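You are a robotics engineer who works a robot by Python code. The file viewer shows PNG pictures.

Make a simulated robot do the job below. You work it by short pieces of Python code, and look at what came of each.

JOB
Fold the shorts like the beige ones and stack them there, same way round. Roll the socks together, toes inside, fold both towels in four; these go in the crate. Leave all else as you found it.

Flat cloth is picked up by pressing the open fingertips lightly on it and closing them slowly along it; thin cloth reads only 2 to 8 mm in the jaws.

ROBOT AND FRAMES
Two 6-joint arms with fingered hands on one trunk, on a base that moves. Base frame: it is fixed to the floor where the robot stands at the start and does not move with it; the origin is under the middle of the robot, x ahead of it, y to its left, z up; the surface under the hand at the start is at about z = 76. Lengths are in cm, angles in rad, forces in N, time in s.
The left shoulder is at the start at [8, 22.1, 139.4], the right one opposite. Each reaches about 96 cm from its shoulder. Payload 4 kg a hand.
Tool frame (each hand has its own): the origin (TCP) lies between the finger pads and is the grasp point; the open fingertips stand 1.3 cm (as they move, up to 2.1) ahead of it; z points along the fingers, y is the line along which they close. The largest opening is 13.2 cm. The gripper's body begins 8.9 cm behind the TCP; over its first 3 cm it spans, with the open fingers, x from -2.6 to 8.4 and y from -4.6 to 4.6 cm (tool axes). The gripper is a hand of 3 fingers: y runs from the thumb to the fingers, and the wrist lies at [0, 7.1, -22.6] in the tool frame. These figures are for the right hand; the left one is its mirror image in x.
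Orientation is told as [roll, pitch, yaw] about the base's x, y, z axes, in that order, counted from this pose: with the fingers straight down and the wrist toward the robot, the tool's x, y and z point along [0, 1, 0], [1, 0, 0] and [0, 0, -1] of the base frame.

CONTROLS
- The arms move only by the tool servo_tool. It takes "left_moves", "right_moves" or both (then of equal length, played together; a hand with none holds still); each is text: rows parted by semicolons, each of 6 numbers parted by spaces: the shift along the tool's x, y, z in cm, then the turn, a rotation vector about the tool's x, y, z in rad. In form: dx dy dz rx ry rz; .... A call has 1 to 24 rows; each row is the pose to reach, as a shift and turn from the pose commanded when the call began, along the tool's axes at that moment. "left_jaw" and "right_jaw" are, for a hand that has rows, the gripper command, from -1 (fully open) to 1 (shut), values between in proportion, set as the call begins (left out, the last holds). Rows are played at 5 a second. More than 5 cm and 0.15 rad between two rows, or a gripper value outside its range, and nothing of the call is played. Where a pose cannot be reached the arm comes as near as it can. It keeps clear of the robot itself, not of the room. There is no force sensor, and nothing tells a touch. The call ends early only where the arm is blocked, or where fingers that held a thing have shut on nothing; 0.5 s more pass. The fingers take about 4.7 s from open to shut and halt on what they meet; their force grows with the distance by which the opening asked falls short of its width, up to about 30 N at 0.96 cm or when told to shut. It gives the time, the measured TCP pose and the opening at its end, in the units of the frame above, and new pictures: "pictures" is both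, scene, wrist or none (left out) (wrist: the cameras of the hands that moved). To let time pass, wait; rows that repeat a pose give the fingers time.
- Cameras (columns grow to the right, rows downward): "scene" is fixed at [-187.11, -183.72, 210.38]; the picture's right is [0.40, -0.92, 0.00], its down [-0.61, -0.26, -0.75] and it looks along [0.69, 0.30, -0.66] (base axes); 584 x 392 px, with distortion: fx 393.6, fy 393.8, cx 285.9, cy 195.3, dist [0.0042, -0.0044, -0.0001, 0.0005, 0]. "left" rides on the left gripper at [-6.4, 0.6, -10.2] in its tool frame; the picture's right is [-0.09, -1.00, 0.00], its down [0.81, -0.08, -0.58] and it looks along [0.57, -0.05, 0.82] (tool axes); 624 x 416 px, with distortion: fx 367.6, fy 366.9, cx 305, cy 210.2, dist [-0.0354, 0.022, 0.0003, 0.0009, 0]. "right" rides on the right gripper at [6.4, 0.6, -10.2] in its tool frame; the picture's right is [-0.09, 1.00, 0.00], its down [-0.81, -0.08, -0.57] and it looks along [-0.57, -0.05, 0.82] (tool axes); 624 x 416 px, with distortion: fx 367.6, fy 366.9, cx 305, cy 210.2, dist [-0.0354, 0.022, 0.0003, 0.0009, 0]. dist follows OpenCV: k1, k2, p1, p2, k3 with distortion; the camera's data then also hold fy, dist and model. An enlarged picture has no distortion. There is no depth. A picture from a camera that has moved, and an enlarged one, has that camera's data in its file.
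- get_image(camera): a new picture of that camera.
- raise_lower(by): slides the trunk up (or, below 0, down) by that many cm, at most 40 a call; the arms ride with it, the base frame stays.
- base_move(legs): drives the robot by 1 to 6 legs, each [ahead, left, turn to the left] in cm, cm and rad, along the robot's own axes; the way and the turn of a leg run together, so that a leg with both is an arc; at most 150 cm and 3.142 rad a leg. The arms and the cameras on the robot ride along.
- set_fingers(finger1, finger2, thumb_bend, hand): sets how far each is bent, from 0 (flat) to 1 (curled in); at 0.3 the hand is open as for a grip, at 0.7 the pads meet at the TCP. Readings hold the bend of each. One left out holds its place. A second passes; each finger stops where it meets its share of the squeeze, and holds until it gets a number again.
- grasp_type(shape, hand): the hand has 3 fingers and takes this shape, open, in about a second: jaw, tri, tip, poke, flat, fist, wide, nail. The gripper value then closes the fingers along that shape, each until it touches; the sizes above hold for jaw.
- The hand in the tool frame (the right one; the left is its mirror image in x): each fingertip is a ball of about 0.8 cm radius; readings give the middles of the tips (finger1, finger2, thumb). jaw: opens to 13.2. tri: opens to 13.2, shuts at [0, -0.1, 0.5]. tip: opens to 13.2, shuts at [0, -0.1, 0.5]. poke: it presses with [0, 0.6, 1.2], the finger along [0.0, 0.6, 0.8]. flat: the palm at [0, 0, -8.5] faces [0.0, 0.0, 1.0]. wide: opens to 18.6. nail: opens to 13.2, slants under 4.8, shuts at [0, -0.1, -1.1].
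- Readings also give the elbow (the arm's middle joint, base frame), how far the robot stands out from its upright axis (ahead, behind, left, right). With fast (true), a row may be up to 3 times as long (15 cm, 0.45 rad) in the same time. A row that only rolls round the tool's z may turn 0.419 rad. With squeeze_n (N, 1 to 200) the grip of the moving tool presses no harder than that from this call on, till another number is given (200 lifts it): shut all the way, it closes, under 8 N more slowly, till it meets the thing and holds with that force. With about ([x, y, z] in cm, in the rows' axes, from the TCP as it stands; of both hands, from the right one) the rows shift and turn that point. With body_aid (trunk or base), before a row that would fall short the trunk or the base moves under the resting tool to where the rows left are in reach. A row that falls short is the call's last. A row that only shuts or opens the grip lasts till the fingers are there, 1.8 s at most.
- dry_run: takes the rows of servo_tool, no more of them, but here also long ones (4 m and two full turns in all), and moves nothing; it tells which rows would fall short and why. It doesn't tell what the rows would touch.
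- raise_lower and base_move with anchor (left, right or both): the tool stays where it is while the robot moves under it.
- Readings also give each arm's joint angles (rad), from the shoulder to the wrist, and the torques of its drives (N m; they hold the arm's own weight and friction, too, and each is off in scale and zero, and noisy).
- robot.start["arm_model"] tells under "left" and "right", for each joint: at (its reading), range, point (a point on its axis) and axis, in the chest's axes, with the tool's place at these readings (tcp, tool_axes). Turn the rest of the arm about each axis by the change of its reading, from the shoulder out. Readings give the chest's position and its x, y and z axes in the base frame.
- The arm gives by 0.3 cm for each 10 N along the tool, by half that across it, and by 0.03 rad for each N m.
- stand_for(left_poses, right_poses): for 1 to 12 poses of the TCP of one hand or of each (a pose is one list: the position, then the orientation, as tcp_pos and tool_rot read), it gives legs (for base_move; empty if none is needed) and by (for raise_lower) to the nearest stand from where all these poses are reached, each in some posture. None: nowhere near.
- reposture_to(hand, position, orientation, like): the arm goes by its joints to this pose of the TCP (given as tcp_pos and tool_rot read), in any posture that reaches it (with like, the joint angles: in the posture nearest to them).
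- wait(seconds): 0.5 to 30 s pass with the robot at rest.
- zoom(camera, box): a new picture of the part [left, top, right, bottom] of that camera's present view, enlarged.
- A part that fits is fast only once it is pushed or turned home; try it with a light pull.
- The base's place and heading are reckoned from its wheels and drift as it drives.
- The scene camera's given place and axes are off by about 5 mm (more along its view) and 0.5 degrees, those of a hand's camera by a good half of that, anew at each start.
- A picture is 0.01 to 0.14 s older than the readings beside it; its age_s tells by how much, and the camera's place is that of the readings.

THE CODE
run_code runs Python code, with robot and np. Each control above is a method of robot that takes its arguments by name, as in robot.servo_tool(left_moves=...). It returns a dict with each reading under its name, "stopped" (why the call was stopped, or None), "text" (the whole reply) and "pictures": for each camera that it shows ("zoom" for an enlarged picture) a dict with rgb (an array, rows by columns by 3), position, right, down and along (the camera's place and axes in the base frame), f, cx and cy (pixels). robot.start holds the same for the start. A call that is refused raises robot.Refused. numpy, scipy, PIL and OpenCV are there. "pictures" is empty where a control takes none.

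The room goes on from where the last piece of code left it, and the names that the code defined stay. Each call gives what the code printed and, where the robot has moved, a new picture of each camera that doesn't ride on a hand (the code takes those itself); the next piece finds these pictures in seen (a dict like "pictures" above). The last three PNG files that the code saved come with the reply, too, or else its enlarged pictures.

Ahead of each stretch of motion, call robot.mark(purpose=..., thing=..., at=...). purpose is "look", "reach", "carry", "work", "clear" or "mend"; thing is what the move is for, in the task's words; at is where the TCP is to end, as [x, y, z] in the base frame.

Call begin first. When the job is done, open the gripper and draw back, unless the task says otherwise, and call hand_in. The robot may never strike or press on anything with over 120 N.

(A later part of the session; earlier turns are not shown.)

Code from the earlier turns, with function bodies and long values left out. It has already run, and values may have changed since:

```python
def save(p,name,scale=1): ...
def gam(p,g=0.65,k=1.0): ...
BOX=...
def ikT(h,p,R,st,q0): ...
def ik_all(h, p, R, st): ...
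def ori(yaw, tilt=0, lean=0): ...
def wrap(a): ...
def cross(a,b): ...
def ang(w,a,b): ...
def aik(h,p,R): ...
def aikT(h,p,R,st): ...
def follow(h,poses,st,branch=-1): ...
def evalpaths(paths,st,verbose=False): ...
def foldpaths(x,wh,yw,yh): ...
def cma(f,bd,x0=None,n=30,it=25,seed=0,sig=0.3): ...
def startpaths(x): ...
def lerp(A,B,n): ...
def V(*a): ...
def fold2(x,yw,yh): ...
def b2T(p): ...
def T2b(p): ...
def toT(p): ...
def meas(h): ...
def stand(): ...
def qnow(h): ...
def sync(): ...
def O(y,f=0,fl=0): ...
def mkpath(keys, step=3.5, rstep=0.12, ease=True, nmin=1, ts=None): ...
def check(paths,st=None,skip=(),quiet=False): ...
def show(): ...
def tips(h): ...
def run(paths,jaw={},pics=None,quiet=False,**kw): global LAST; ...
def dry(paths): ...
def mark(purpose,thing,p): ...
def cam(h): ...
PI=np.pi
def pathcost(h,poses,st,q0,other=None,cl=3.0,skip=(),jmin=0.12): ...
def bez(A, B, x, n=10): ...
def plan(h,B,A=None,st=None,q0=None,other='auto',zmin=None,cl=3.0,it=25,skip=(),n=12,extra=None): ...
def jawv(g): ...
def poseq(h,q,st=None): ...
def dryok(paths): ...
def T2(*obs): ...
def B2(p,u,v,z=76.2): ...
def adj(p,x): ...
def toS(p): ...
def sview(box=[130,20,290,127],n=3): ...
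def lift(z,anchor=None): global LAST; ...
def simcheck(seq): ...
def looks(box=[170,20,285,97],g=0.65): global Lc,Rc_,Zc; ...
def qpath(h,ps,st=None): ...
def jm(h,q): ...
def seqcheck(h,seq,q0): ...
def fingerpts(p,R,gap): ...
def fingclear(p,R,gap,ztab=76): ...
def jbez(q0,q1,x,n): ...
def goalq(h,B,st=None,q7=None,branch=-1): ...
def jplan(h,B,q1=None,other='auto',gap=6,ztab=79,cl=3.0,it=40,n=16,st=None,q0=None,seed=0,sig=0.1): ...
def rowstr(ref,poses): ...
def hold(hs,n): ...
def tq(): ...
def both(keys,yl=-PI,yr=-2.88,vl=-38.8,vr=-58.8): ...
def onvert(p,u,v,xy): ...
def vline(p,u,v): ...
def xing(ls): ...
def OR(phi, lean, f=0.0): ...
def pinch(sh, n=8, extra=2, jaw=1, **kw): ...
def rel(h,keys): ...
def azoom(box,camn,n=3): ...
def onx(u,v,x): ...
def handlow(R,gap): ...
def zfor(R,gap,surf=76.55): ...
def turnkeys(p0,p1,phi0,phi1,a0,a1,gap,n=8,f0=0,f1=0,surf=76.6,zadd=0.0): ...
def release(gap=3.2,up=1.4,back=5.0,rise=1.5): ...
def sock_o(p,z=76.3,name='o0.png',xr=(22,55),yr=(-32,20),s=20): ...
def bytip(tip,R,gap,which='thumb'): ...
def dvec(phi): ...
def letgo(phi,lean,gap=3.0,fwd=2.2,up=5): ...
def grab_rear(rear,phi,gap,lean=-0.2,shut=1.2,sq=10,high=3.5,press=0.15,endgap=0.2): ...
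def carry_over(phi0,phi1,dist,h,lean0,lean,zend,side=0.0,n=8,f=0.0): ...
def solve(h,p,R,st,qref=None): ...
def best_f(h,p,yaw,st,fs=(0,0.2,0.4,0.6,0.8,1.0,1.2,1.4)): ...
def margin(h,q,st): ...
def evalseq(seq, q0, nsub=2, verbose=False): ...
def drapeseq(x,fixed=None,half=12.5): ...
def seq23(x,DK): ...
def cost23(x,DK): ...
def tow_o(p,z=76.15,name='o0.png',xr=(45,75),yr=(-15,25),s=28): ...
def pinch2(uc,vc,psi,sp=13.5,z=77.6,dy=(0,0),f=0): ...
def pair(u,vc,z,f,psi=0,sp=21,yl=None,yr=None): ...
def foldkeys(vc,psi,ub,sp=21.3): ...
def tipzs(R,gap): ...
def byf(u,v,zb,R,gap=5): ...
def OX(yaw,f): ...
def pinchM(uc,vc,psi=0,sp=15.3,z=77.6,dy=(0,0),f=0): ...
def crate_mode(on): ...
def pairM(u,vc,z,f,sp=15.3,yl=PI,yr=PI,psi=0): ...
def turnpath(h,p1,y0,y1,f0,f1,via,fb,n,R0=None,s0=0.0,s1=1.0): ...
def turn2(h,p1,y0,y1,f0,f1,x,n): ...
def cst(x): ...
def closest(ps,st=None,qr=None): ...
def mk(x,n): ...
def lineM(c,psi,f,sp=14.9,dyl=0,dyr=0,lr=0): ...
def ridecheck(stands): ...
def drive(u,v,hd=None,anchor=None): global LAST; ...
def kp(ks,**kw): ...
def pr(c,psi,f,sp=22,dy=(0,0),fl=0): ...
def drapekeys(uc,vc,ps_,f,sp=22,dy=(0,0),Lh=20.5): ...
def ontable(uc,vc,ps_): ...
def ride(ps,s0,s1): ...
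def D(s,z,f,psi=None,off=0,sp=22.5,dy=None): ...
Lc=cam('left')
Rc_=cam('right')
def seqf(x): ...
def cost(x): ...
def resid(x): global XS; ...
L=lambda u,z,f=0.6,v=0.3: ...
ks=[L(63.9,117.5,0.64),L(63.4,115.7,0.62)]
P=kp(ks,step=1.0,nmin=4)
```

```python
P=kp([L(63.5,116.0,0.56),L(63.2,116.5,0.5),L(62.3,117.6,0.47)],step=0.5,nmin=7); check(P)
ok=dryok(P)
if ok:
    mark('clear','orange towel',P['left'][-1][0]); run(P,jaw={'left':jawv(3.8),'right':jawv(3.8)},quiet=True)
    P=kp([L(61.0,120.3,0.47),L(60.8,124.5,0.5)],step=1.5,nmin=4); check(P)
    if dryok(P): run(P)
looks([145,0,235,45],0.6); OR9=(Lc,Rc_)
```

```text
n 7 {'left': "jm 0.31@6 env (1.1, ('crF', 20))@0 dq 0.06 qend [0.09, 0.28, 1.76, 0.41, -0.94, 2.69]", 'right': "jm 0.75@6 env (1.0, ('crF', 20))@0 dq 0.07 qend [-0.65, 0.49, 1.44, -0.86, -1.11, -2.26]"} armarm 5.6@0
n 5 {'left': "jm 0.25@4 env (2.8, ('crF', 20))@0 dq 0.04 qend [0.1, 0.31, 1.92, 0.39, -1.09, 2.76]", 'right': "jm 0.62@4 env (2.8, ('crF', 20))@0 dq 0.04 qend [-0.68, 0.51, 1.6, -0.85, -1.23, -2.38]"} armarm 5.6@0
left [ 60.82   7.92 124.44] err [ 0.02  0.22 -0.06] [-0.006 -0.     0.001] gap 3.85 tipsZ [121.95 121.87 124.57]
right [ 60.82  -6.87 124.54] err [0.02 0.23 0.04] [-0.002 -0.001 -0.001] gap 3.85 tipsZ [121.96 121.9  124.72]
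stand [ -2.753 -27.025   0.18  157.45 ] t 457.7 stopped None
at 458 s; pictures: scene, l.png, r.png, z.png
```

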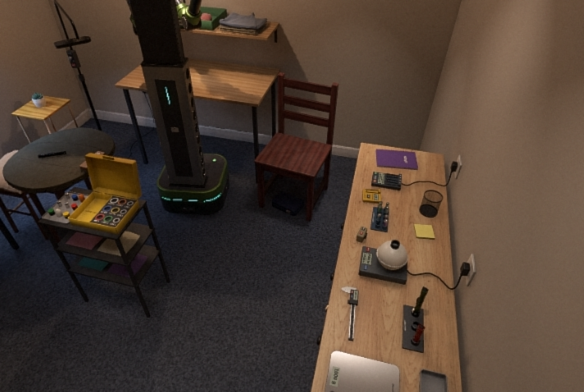

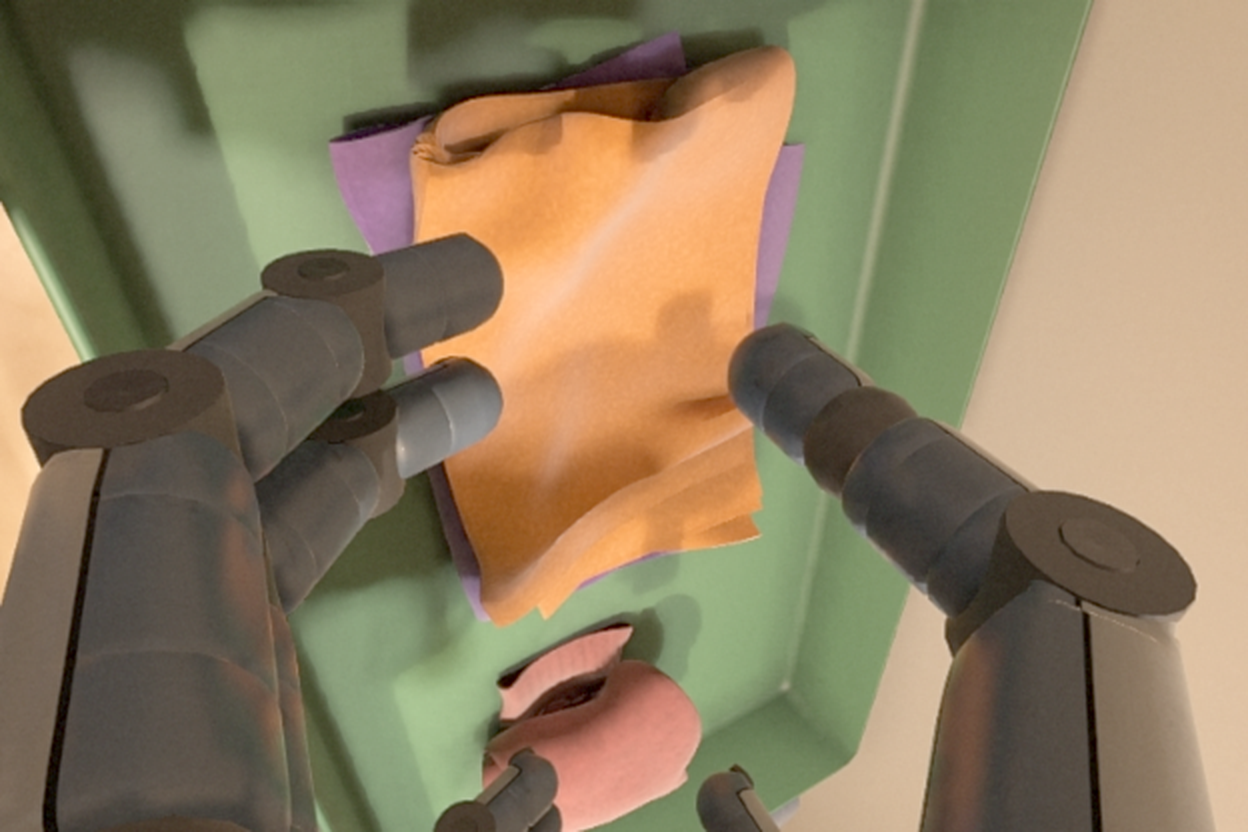

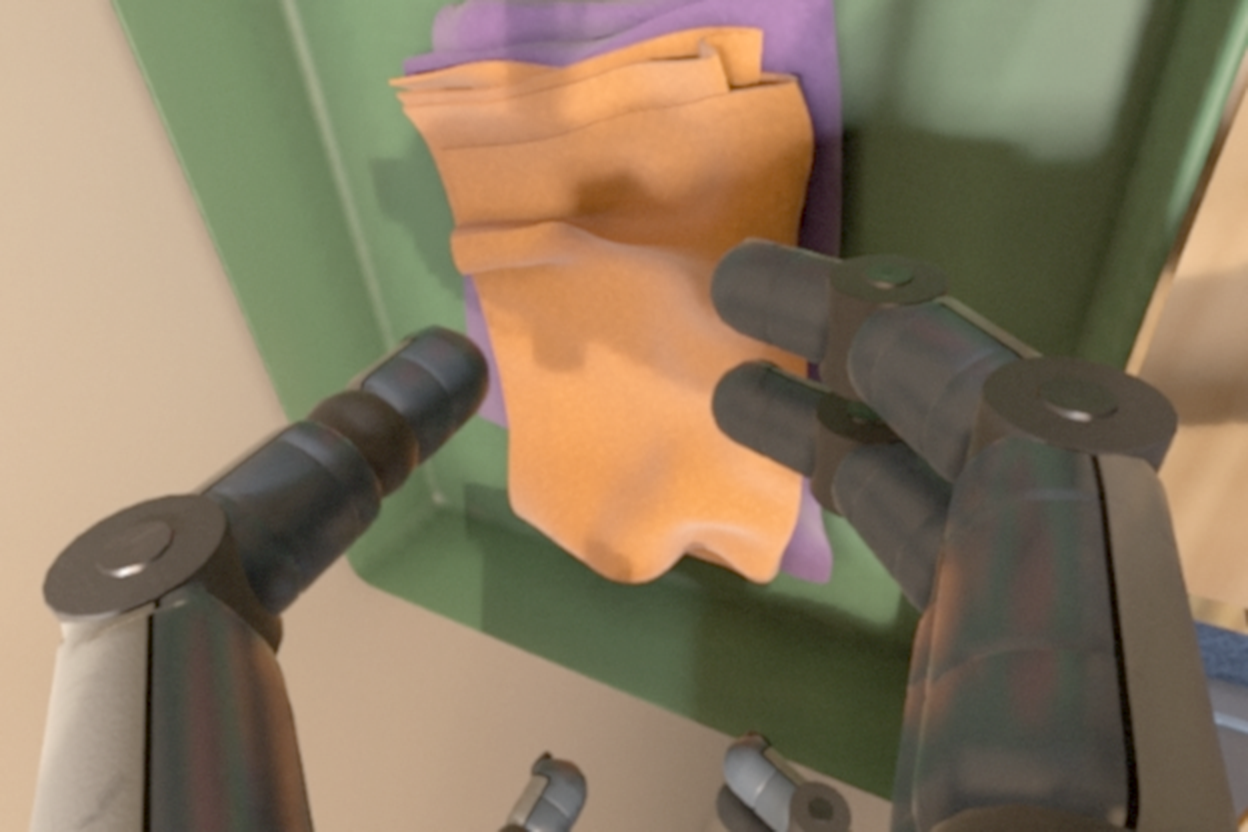

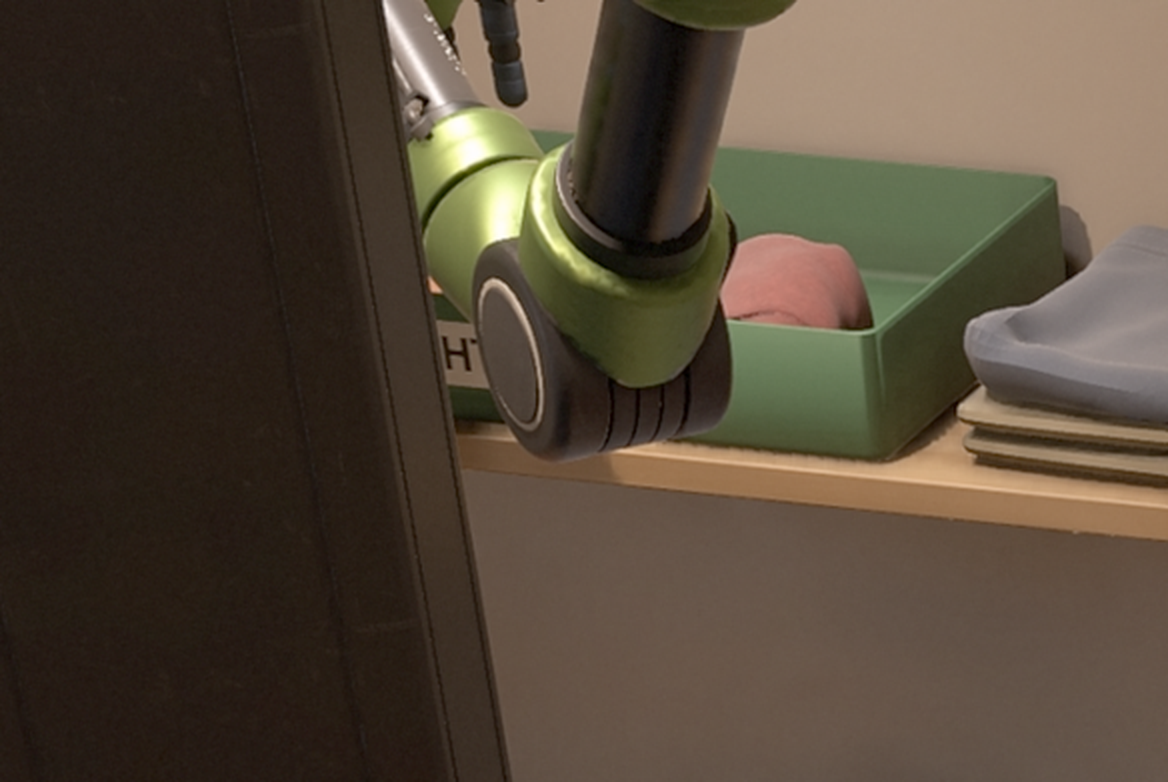

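```python
for n,a,b in [('corner low',(760,538),(388,82)),('corner 2',(762,508),(396,96)),('fold hem',(497,625),(797,77)),('fold L',(415,152),(765,582)),('ridge',(740,400),(455,245)),('inner hem',(545,617),(762,30))]:
    print(n,T2((Lc,*a),(Rc_,*b)))
print(np.round(B2(Lc,785,50,114),1),np.round(B2(Rc_,515,510,114),1),T2((Lc,790,60),(Rc_,515,510)),T2((Lc,650,120),(Rc_,630,580)))
a=azoom([190,10,420,165],'left'); save(gam(a,0.7),'a.png',2)
b=azoom([225,290,385,416],'left'); save(gam(b,0.7),'b.png',2)
tow_o(Rc_,113.3,'o1.png',(52,84),(-16,16),26)
```

```text
corner low (array([ 73.27,  -9.65, 115.21]), [0.1, 0.1])
corner 2 (array([ 74.13,  -9.01, 114.17]), [0.09, 0.09])
fold hem (array([ 60.92,  -9.53, 113.93]), [0.1, 0.1])
fold L (array([ 61.2 ,   9.1 , 113.47]), [0.27, 0.27])
ridge (array([ 73.62,  -3.49, 113.  ]), [0.43, 0.43])
inner hem (array([ 62.54, -10.52, 113.56]), [0.45, 0.45])
[ 72.7  10.6 114. ] [ 73.2   9.  114. ] (array([ 73.96,  10.02, 113.05]), [0.12, 0.12]) (array([ 66.8 ,   9.51, 115.37]), [0.19, 0.19])
at 458 s; pictures: a.png, b.png, o1.png
```

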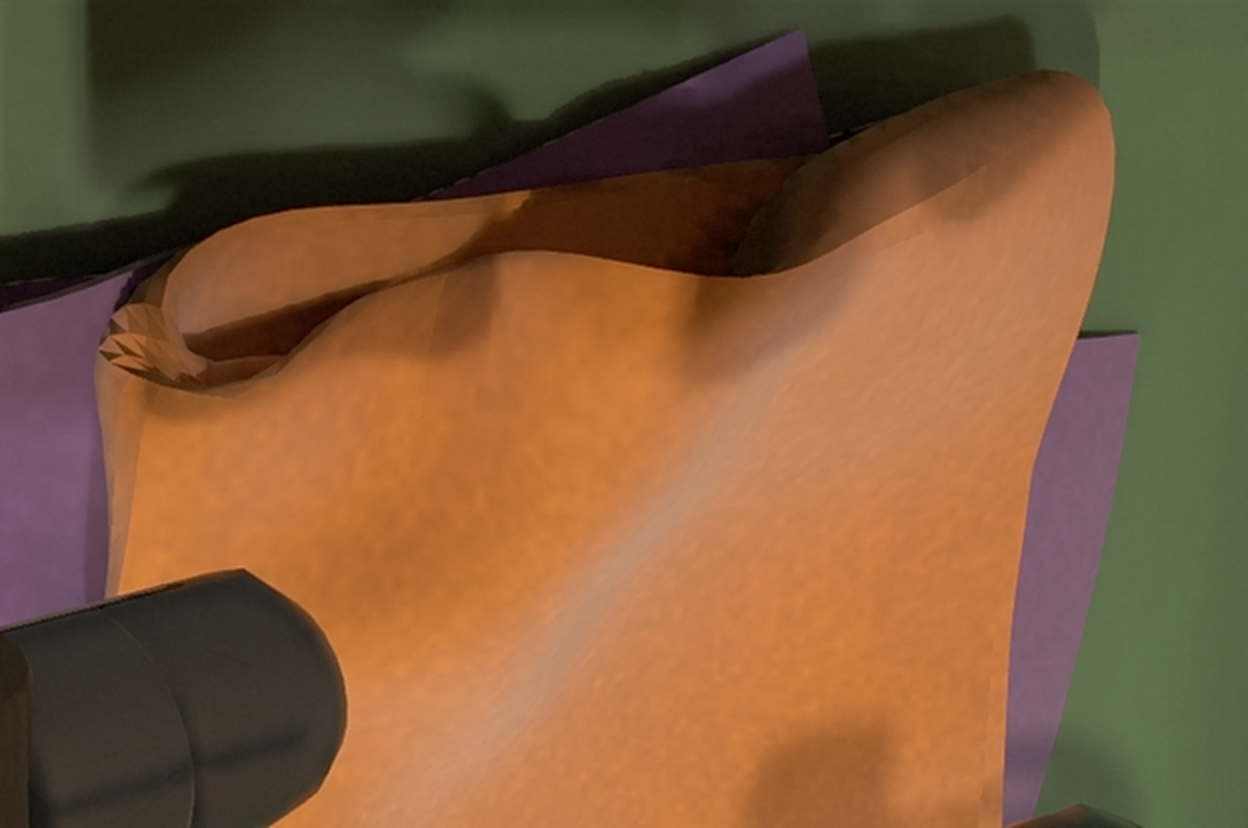

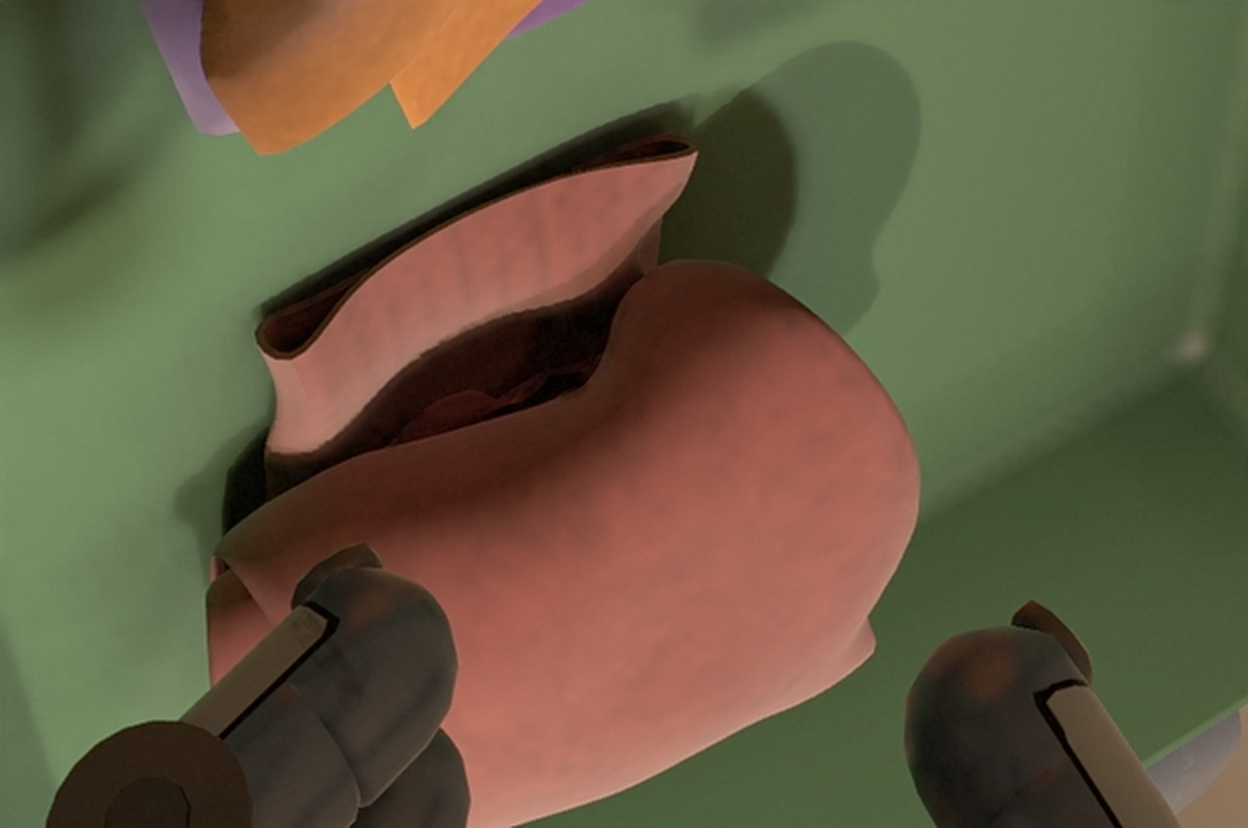

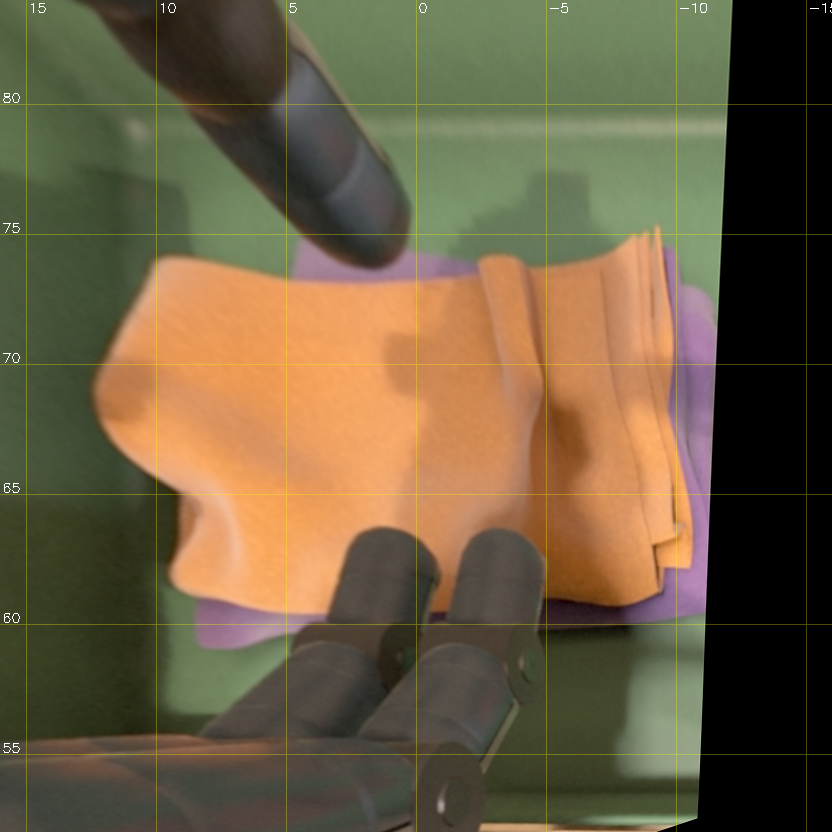

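```python
crate_mode(False)
ks=[lineM((54,1.5,126),PI/2-0.08,0.52,17,dyl=-0.14),lineM((45,3,123),PI/2-0.18,0.45,20,dyl=-0.12)]
P=kp(ks,step=2.2); check(P)
if dryok(P):
    mark('clear','orange towel',P['left'][-1][0]); run(P,jaw={'left':-1,'right':-1},squeeze_n=200)
looks([145,0,290,60],0.65)
```

```text
n 9 {'left': "jm 0.27@0 env (12.1, ('crate', 18))@0 dq 0.05 qend [0.38, 0.08, 2.21, 0.7, -1.37, 2.44]", 'right': "jm 0.39@8 env (12.1, ('crate', 18))@0 dq 0.06 qend [-0.98, 0.32, 1.88, -1.06, -1.61, -2.17]"} armarm 6.0@0
left [ 46.69  13.09 122.95] err [-0.1   0.25 -0.05] [-0.001 -0.     0.001] gap 13.13 tipsZ [118.74 118.48 124.89]
right [ 43.2   -6.62 123.07] err [-0.01  0.21  0.07] [-0.001  0.001 -0.002] gap 13.13 tipsZ [118.54 118.69 125.16]
stand [ -2.874 -27.017   0.18  157.45 ] t 460.8 stopped None
at 461 s; pictures: scene, l.png, r.png, z.png
```

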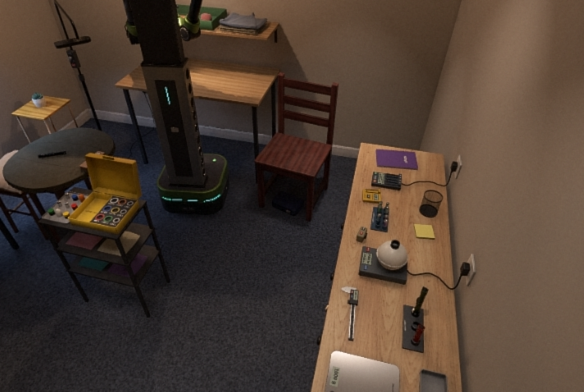

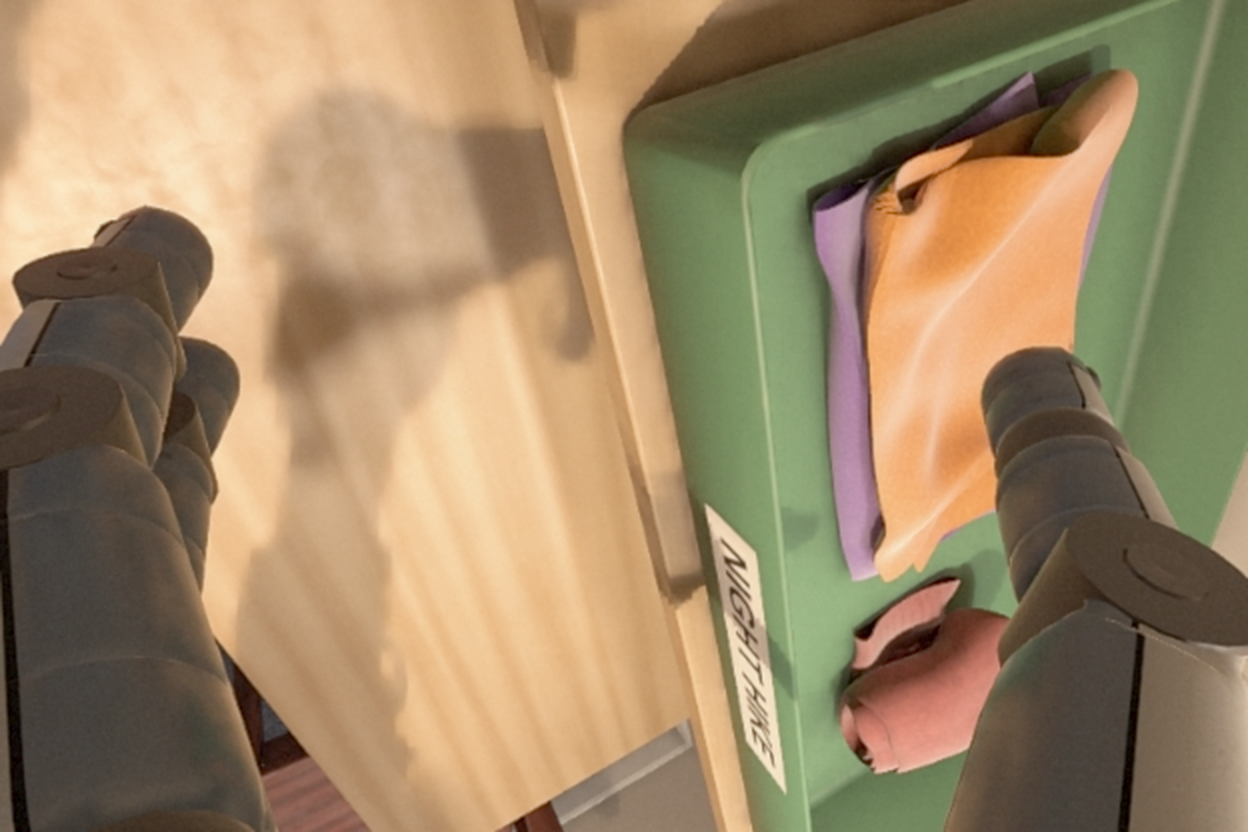

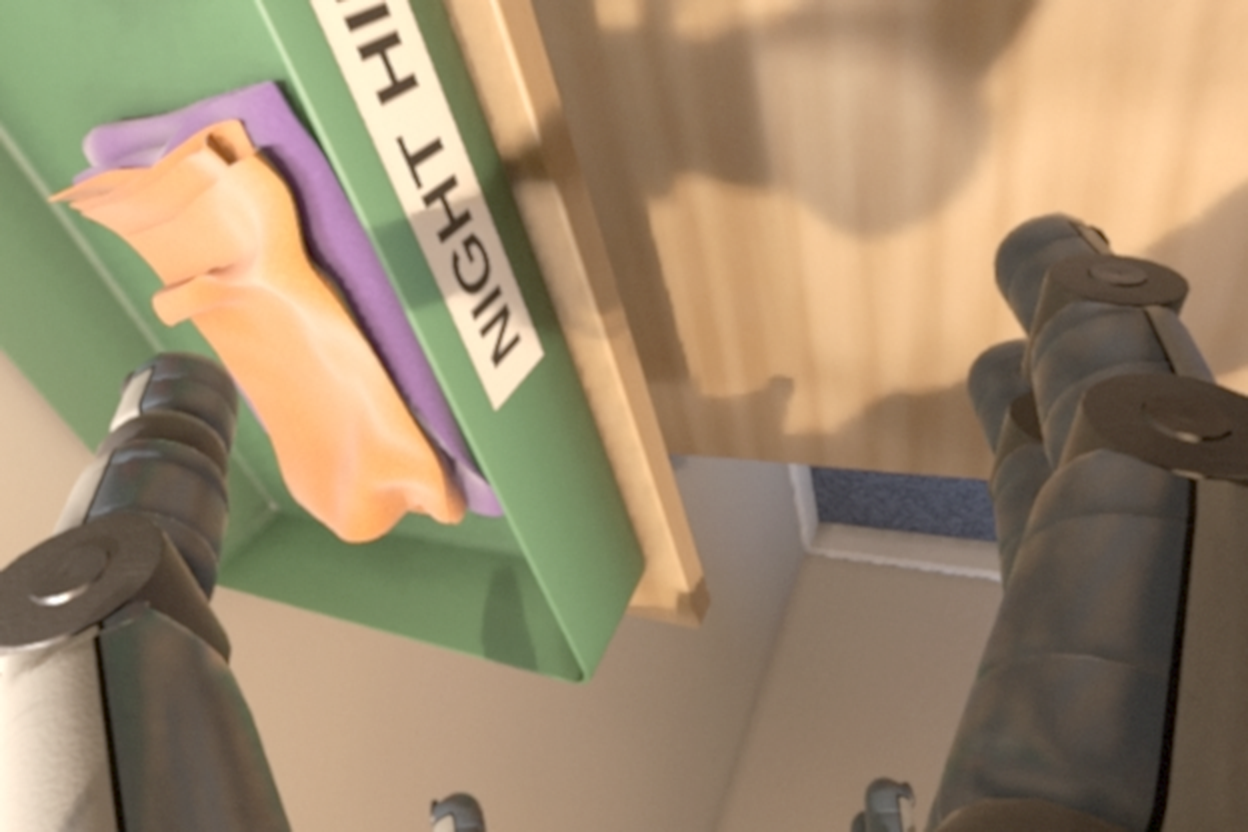

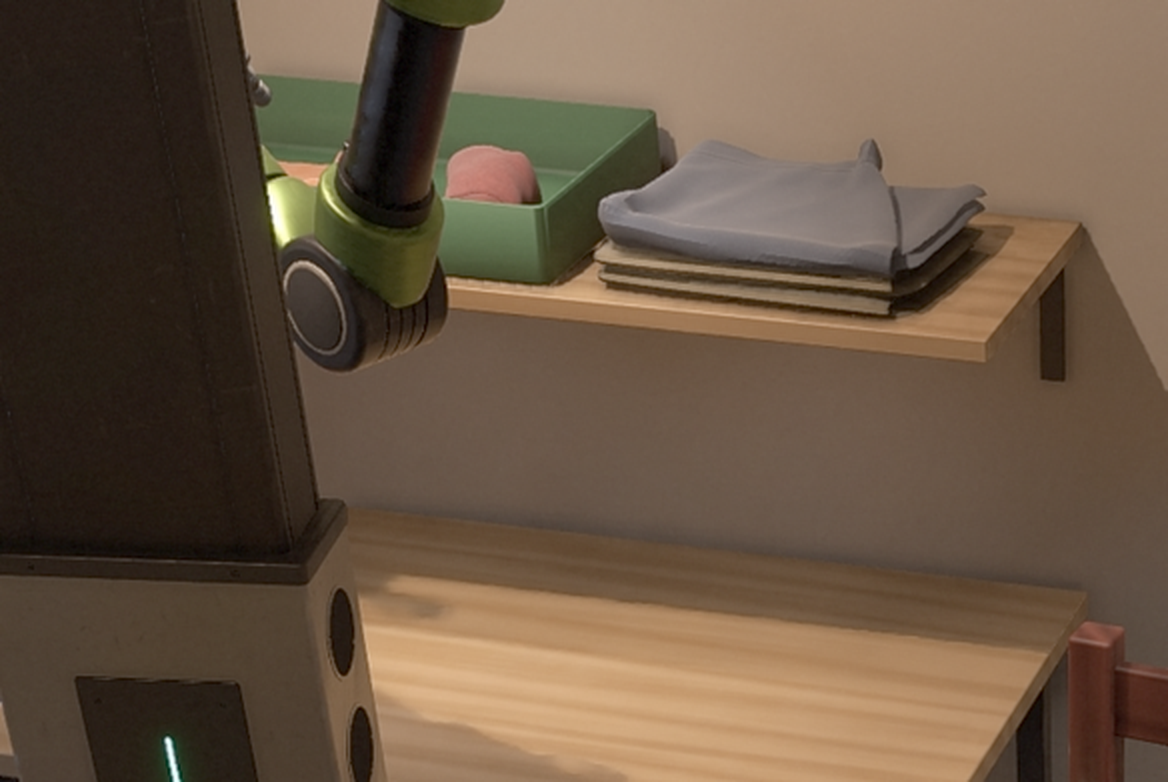

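```python
from PIL import Image
s0=robot.start['pictures']['scene']['rgb']; s1=robot.get_image(camera='scene')['pictures']['scene']['rgb']
g=lambda a:(255*(np.asarray(a,float)/255)**0.7).astype(np.uint8)
d=np.clip(4*np.abs(np.asarray(s0,float)-np.asarray(s1,float)),0,255).astype(np.uint8)
Image.fromarray(np.hstack([g(s0)[:260,:360],g(s1)[:260,:360]])).resize((1440,520),Image.LANCZOS).save('cmp.png')
Image.fromarray(d).resize((1168,784)).save('diff.png')
Z=sview([208,5,283,45]); save(gam(Z),'z.png',2)
```

```text
at 461 s; pictures: cmp.png, diff.png, z.png
```

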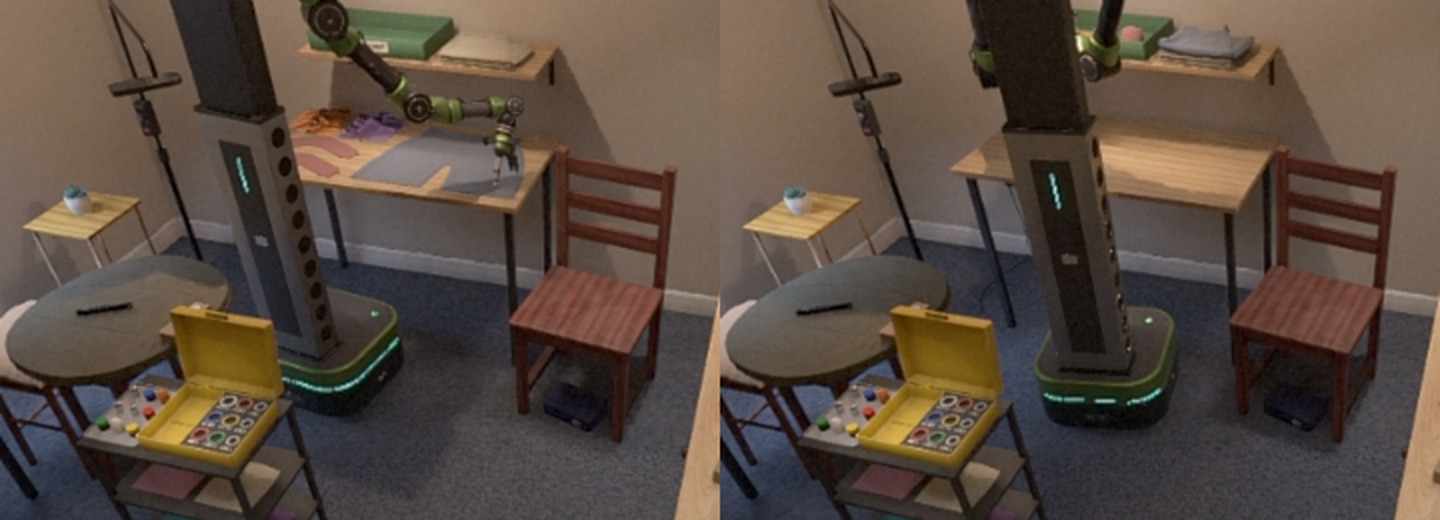

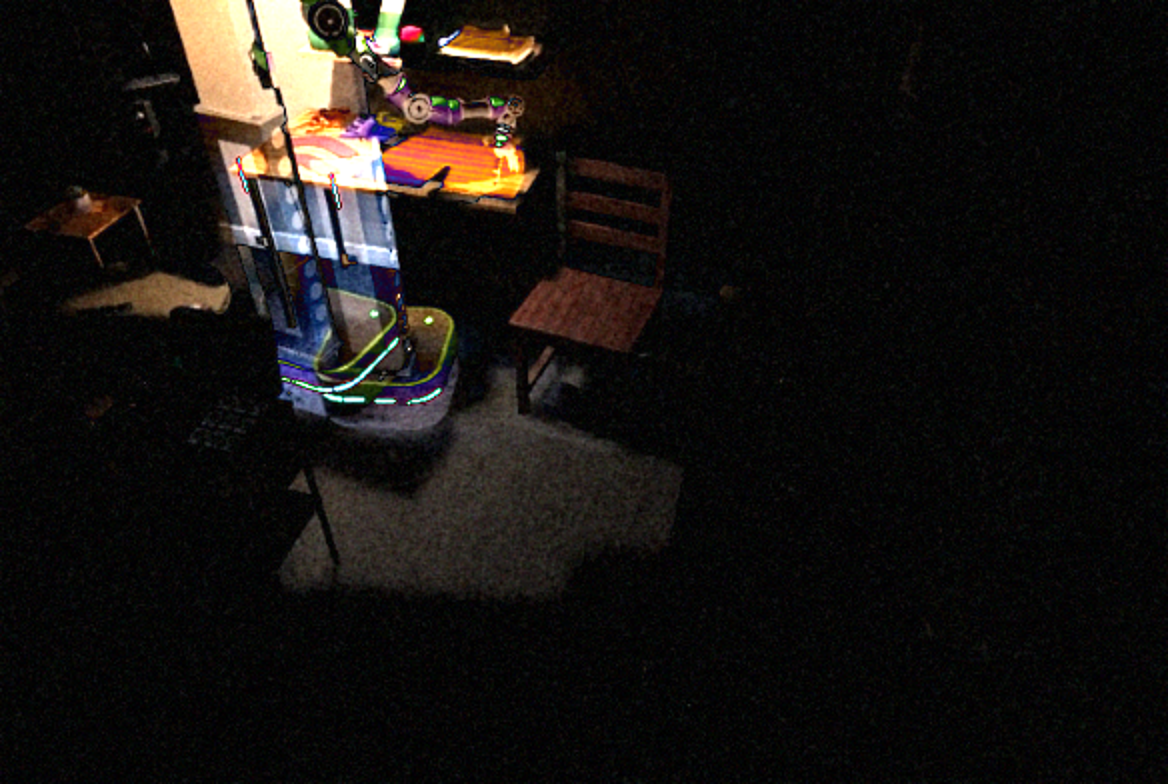

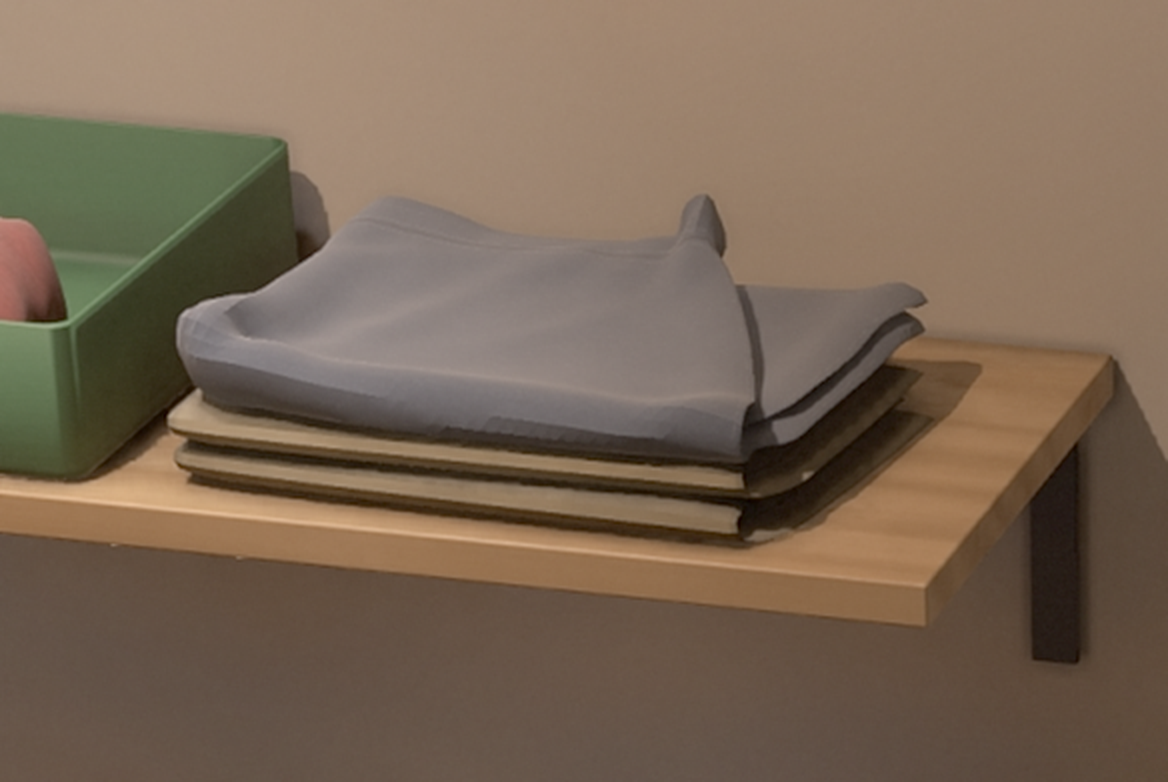

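Request:
hand_in()

```text
Handed in.
```

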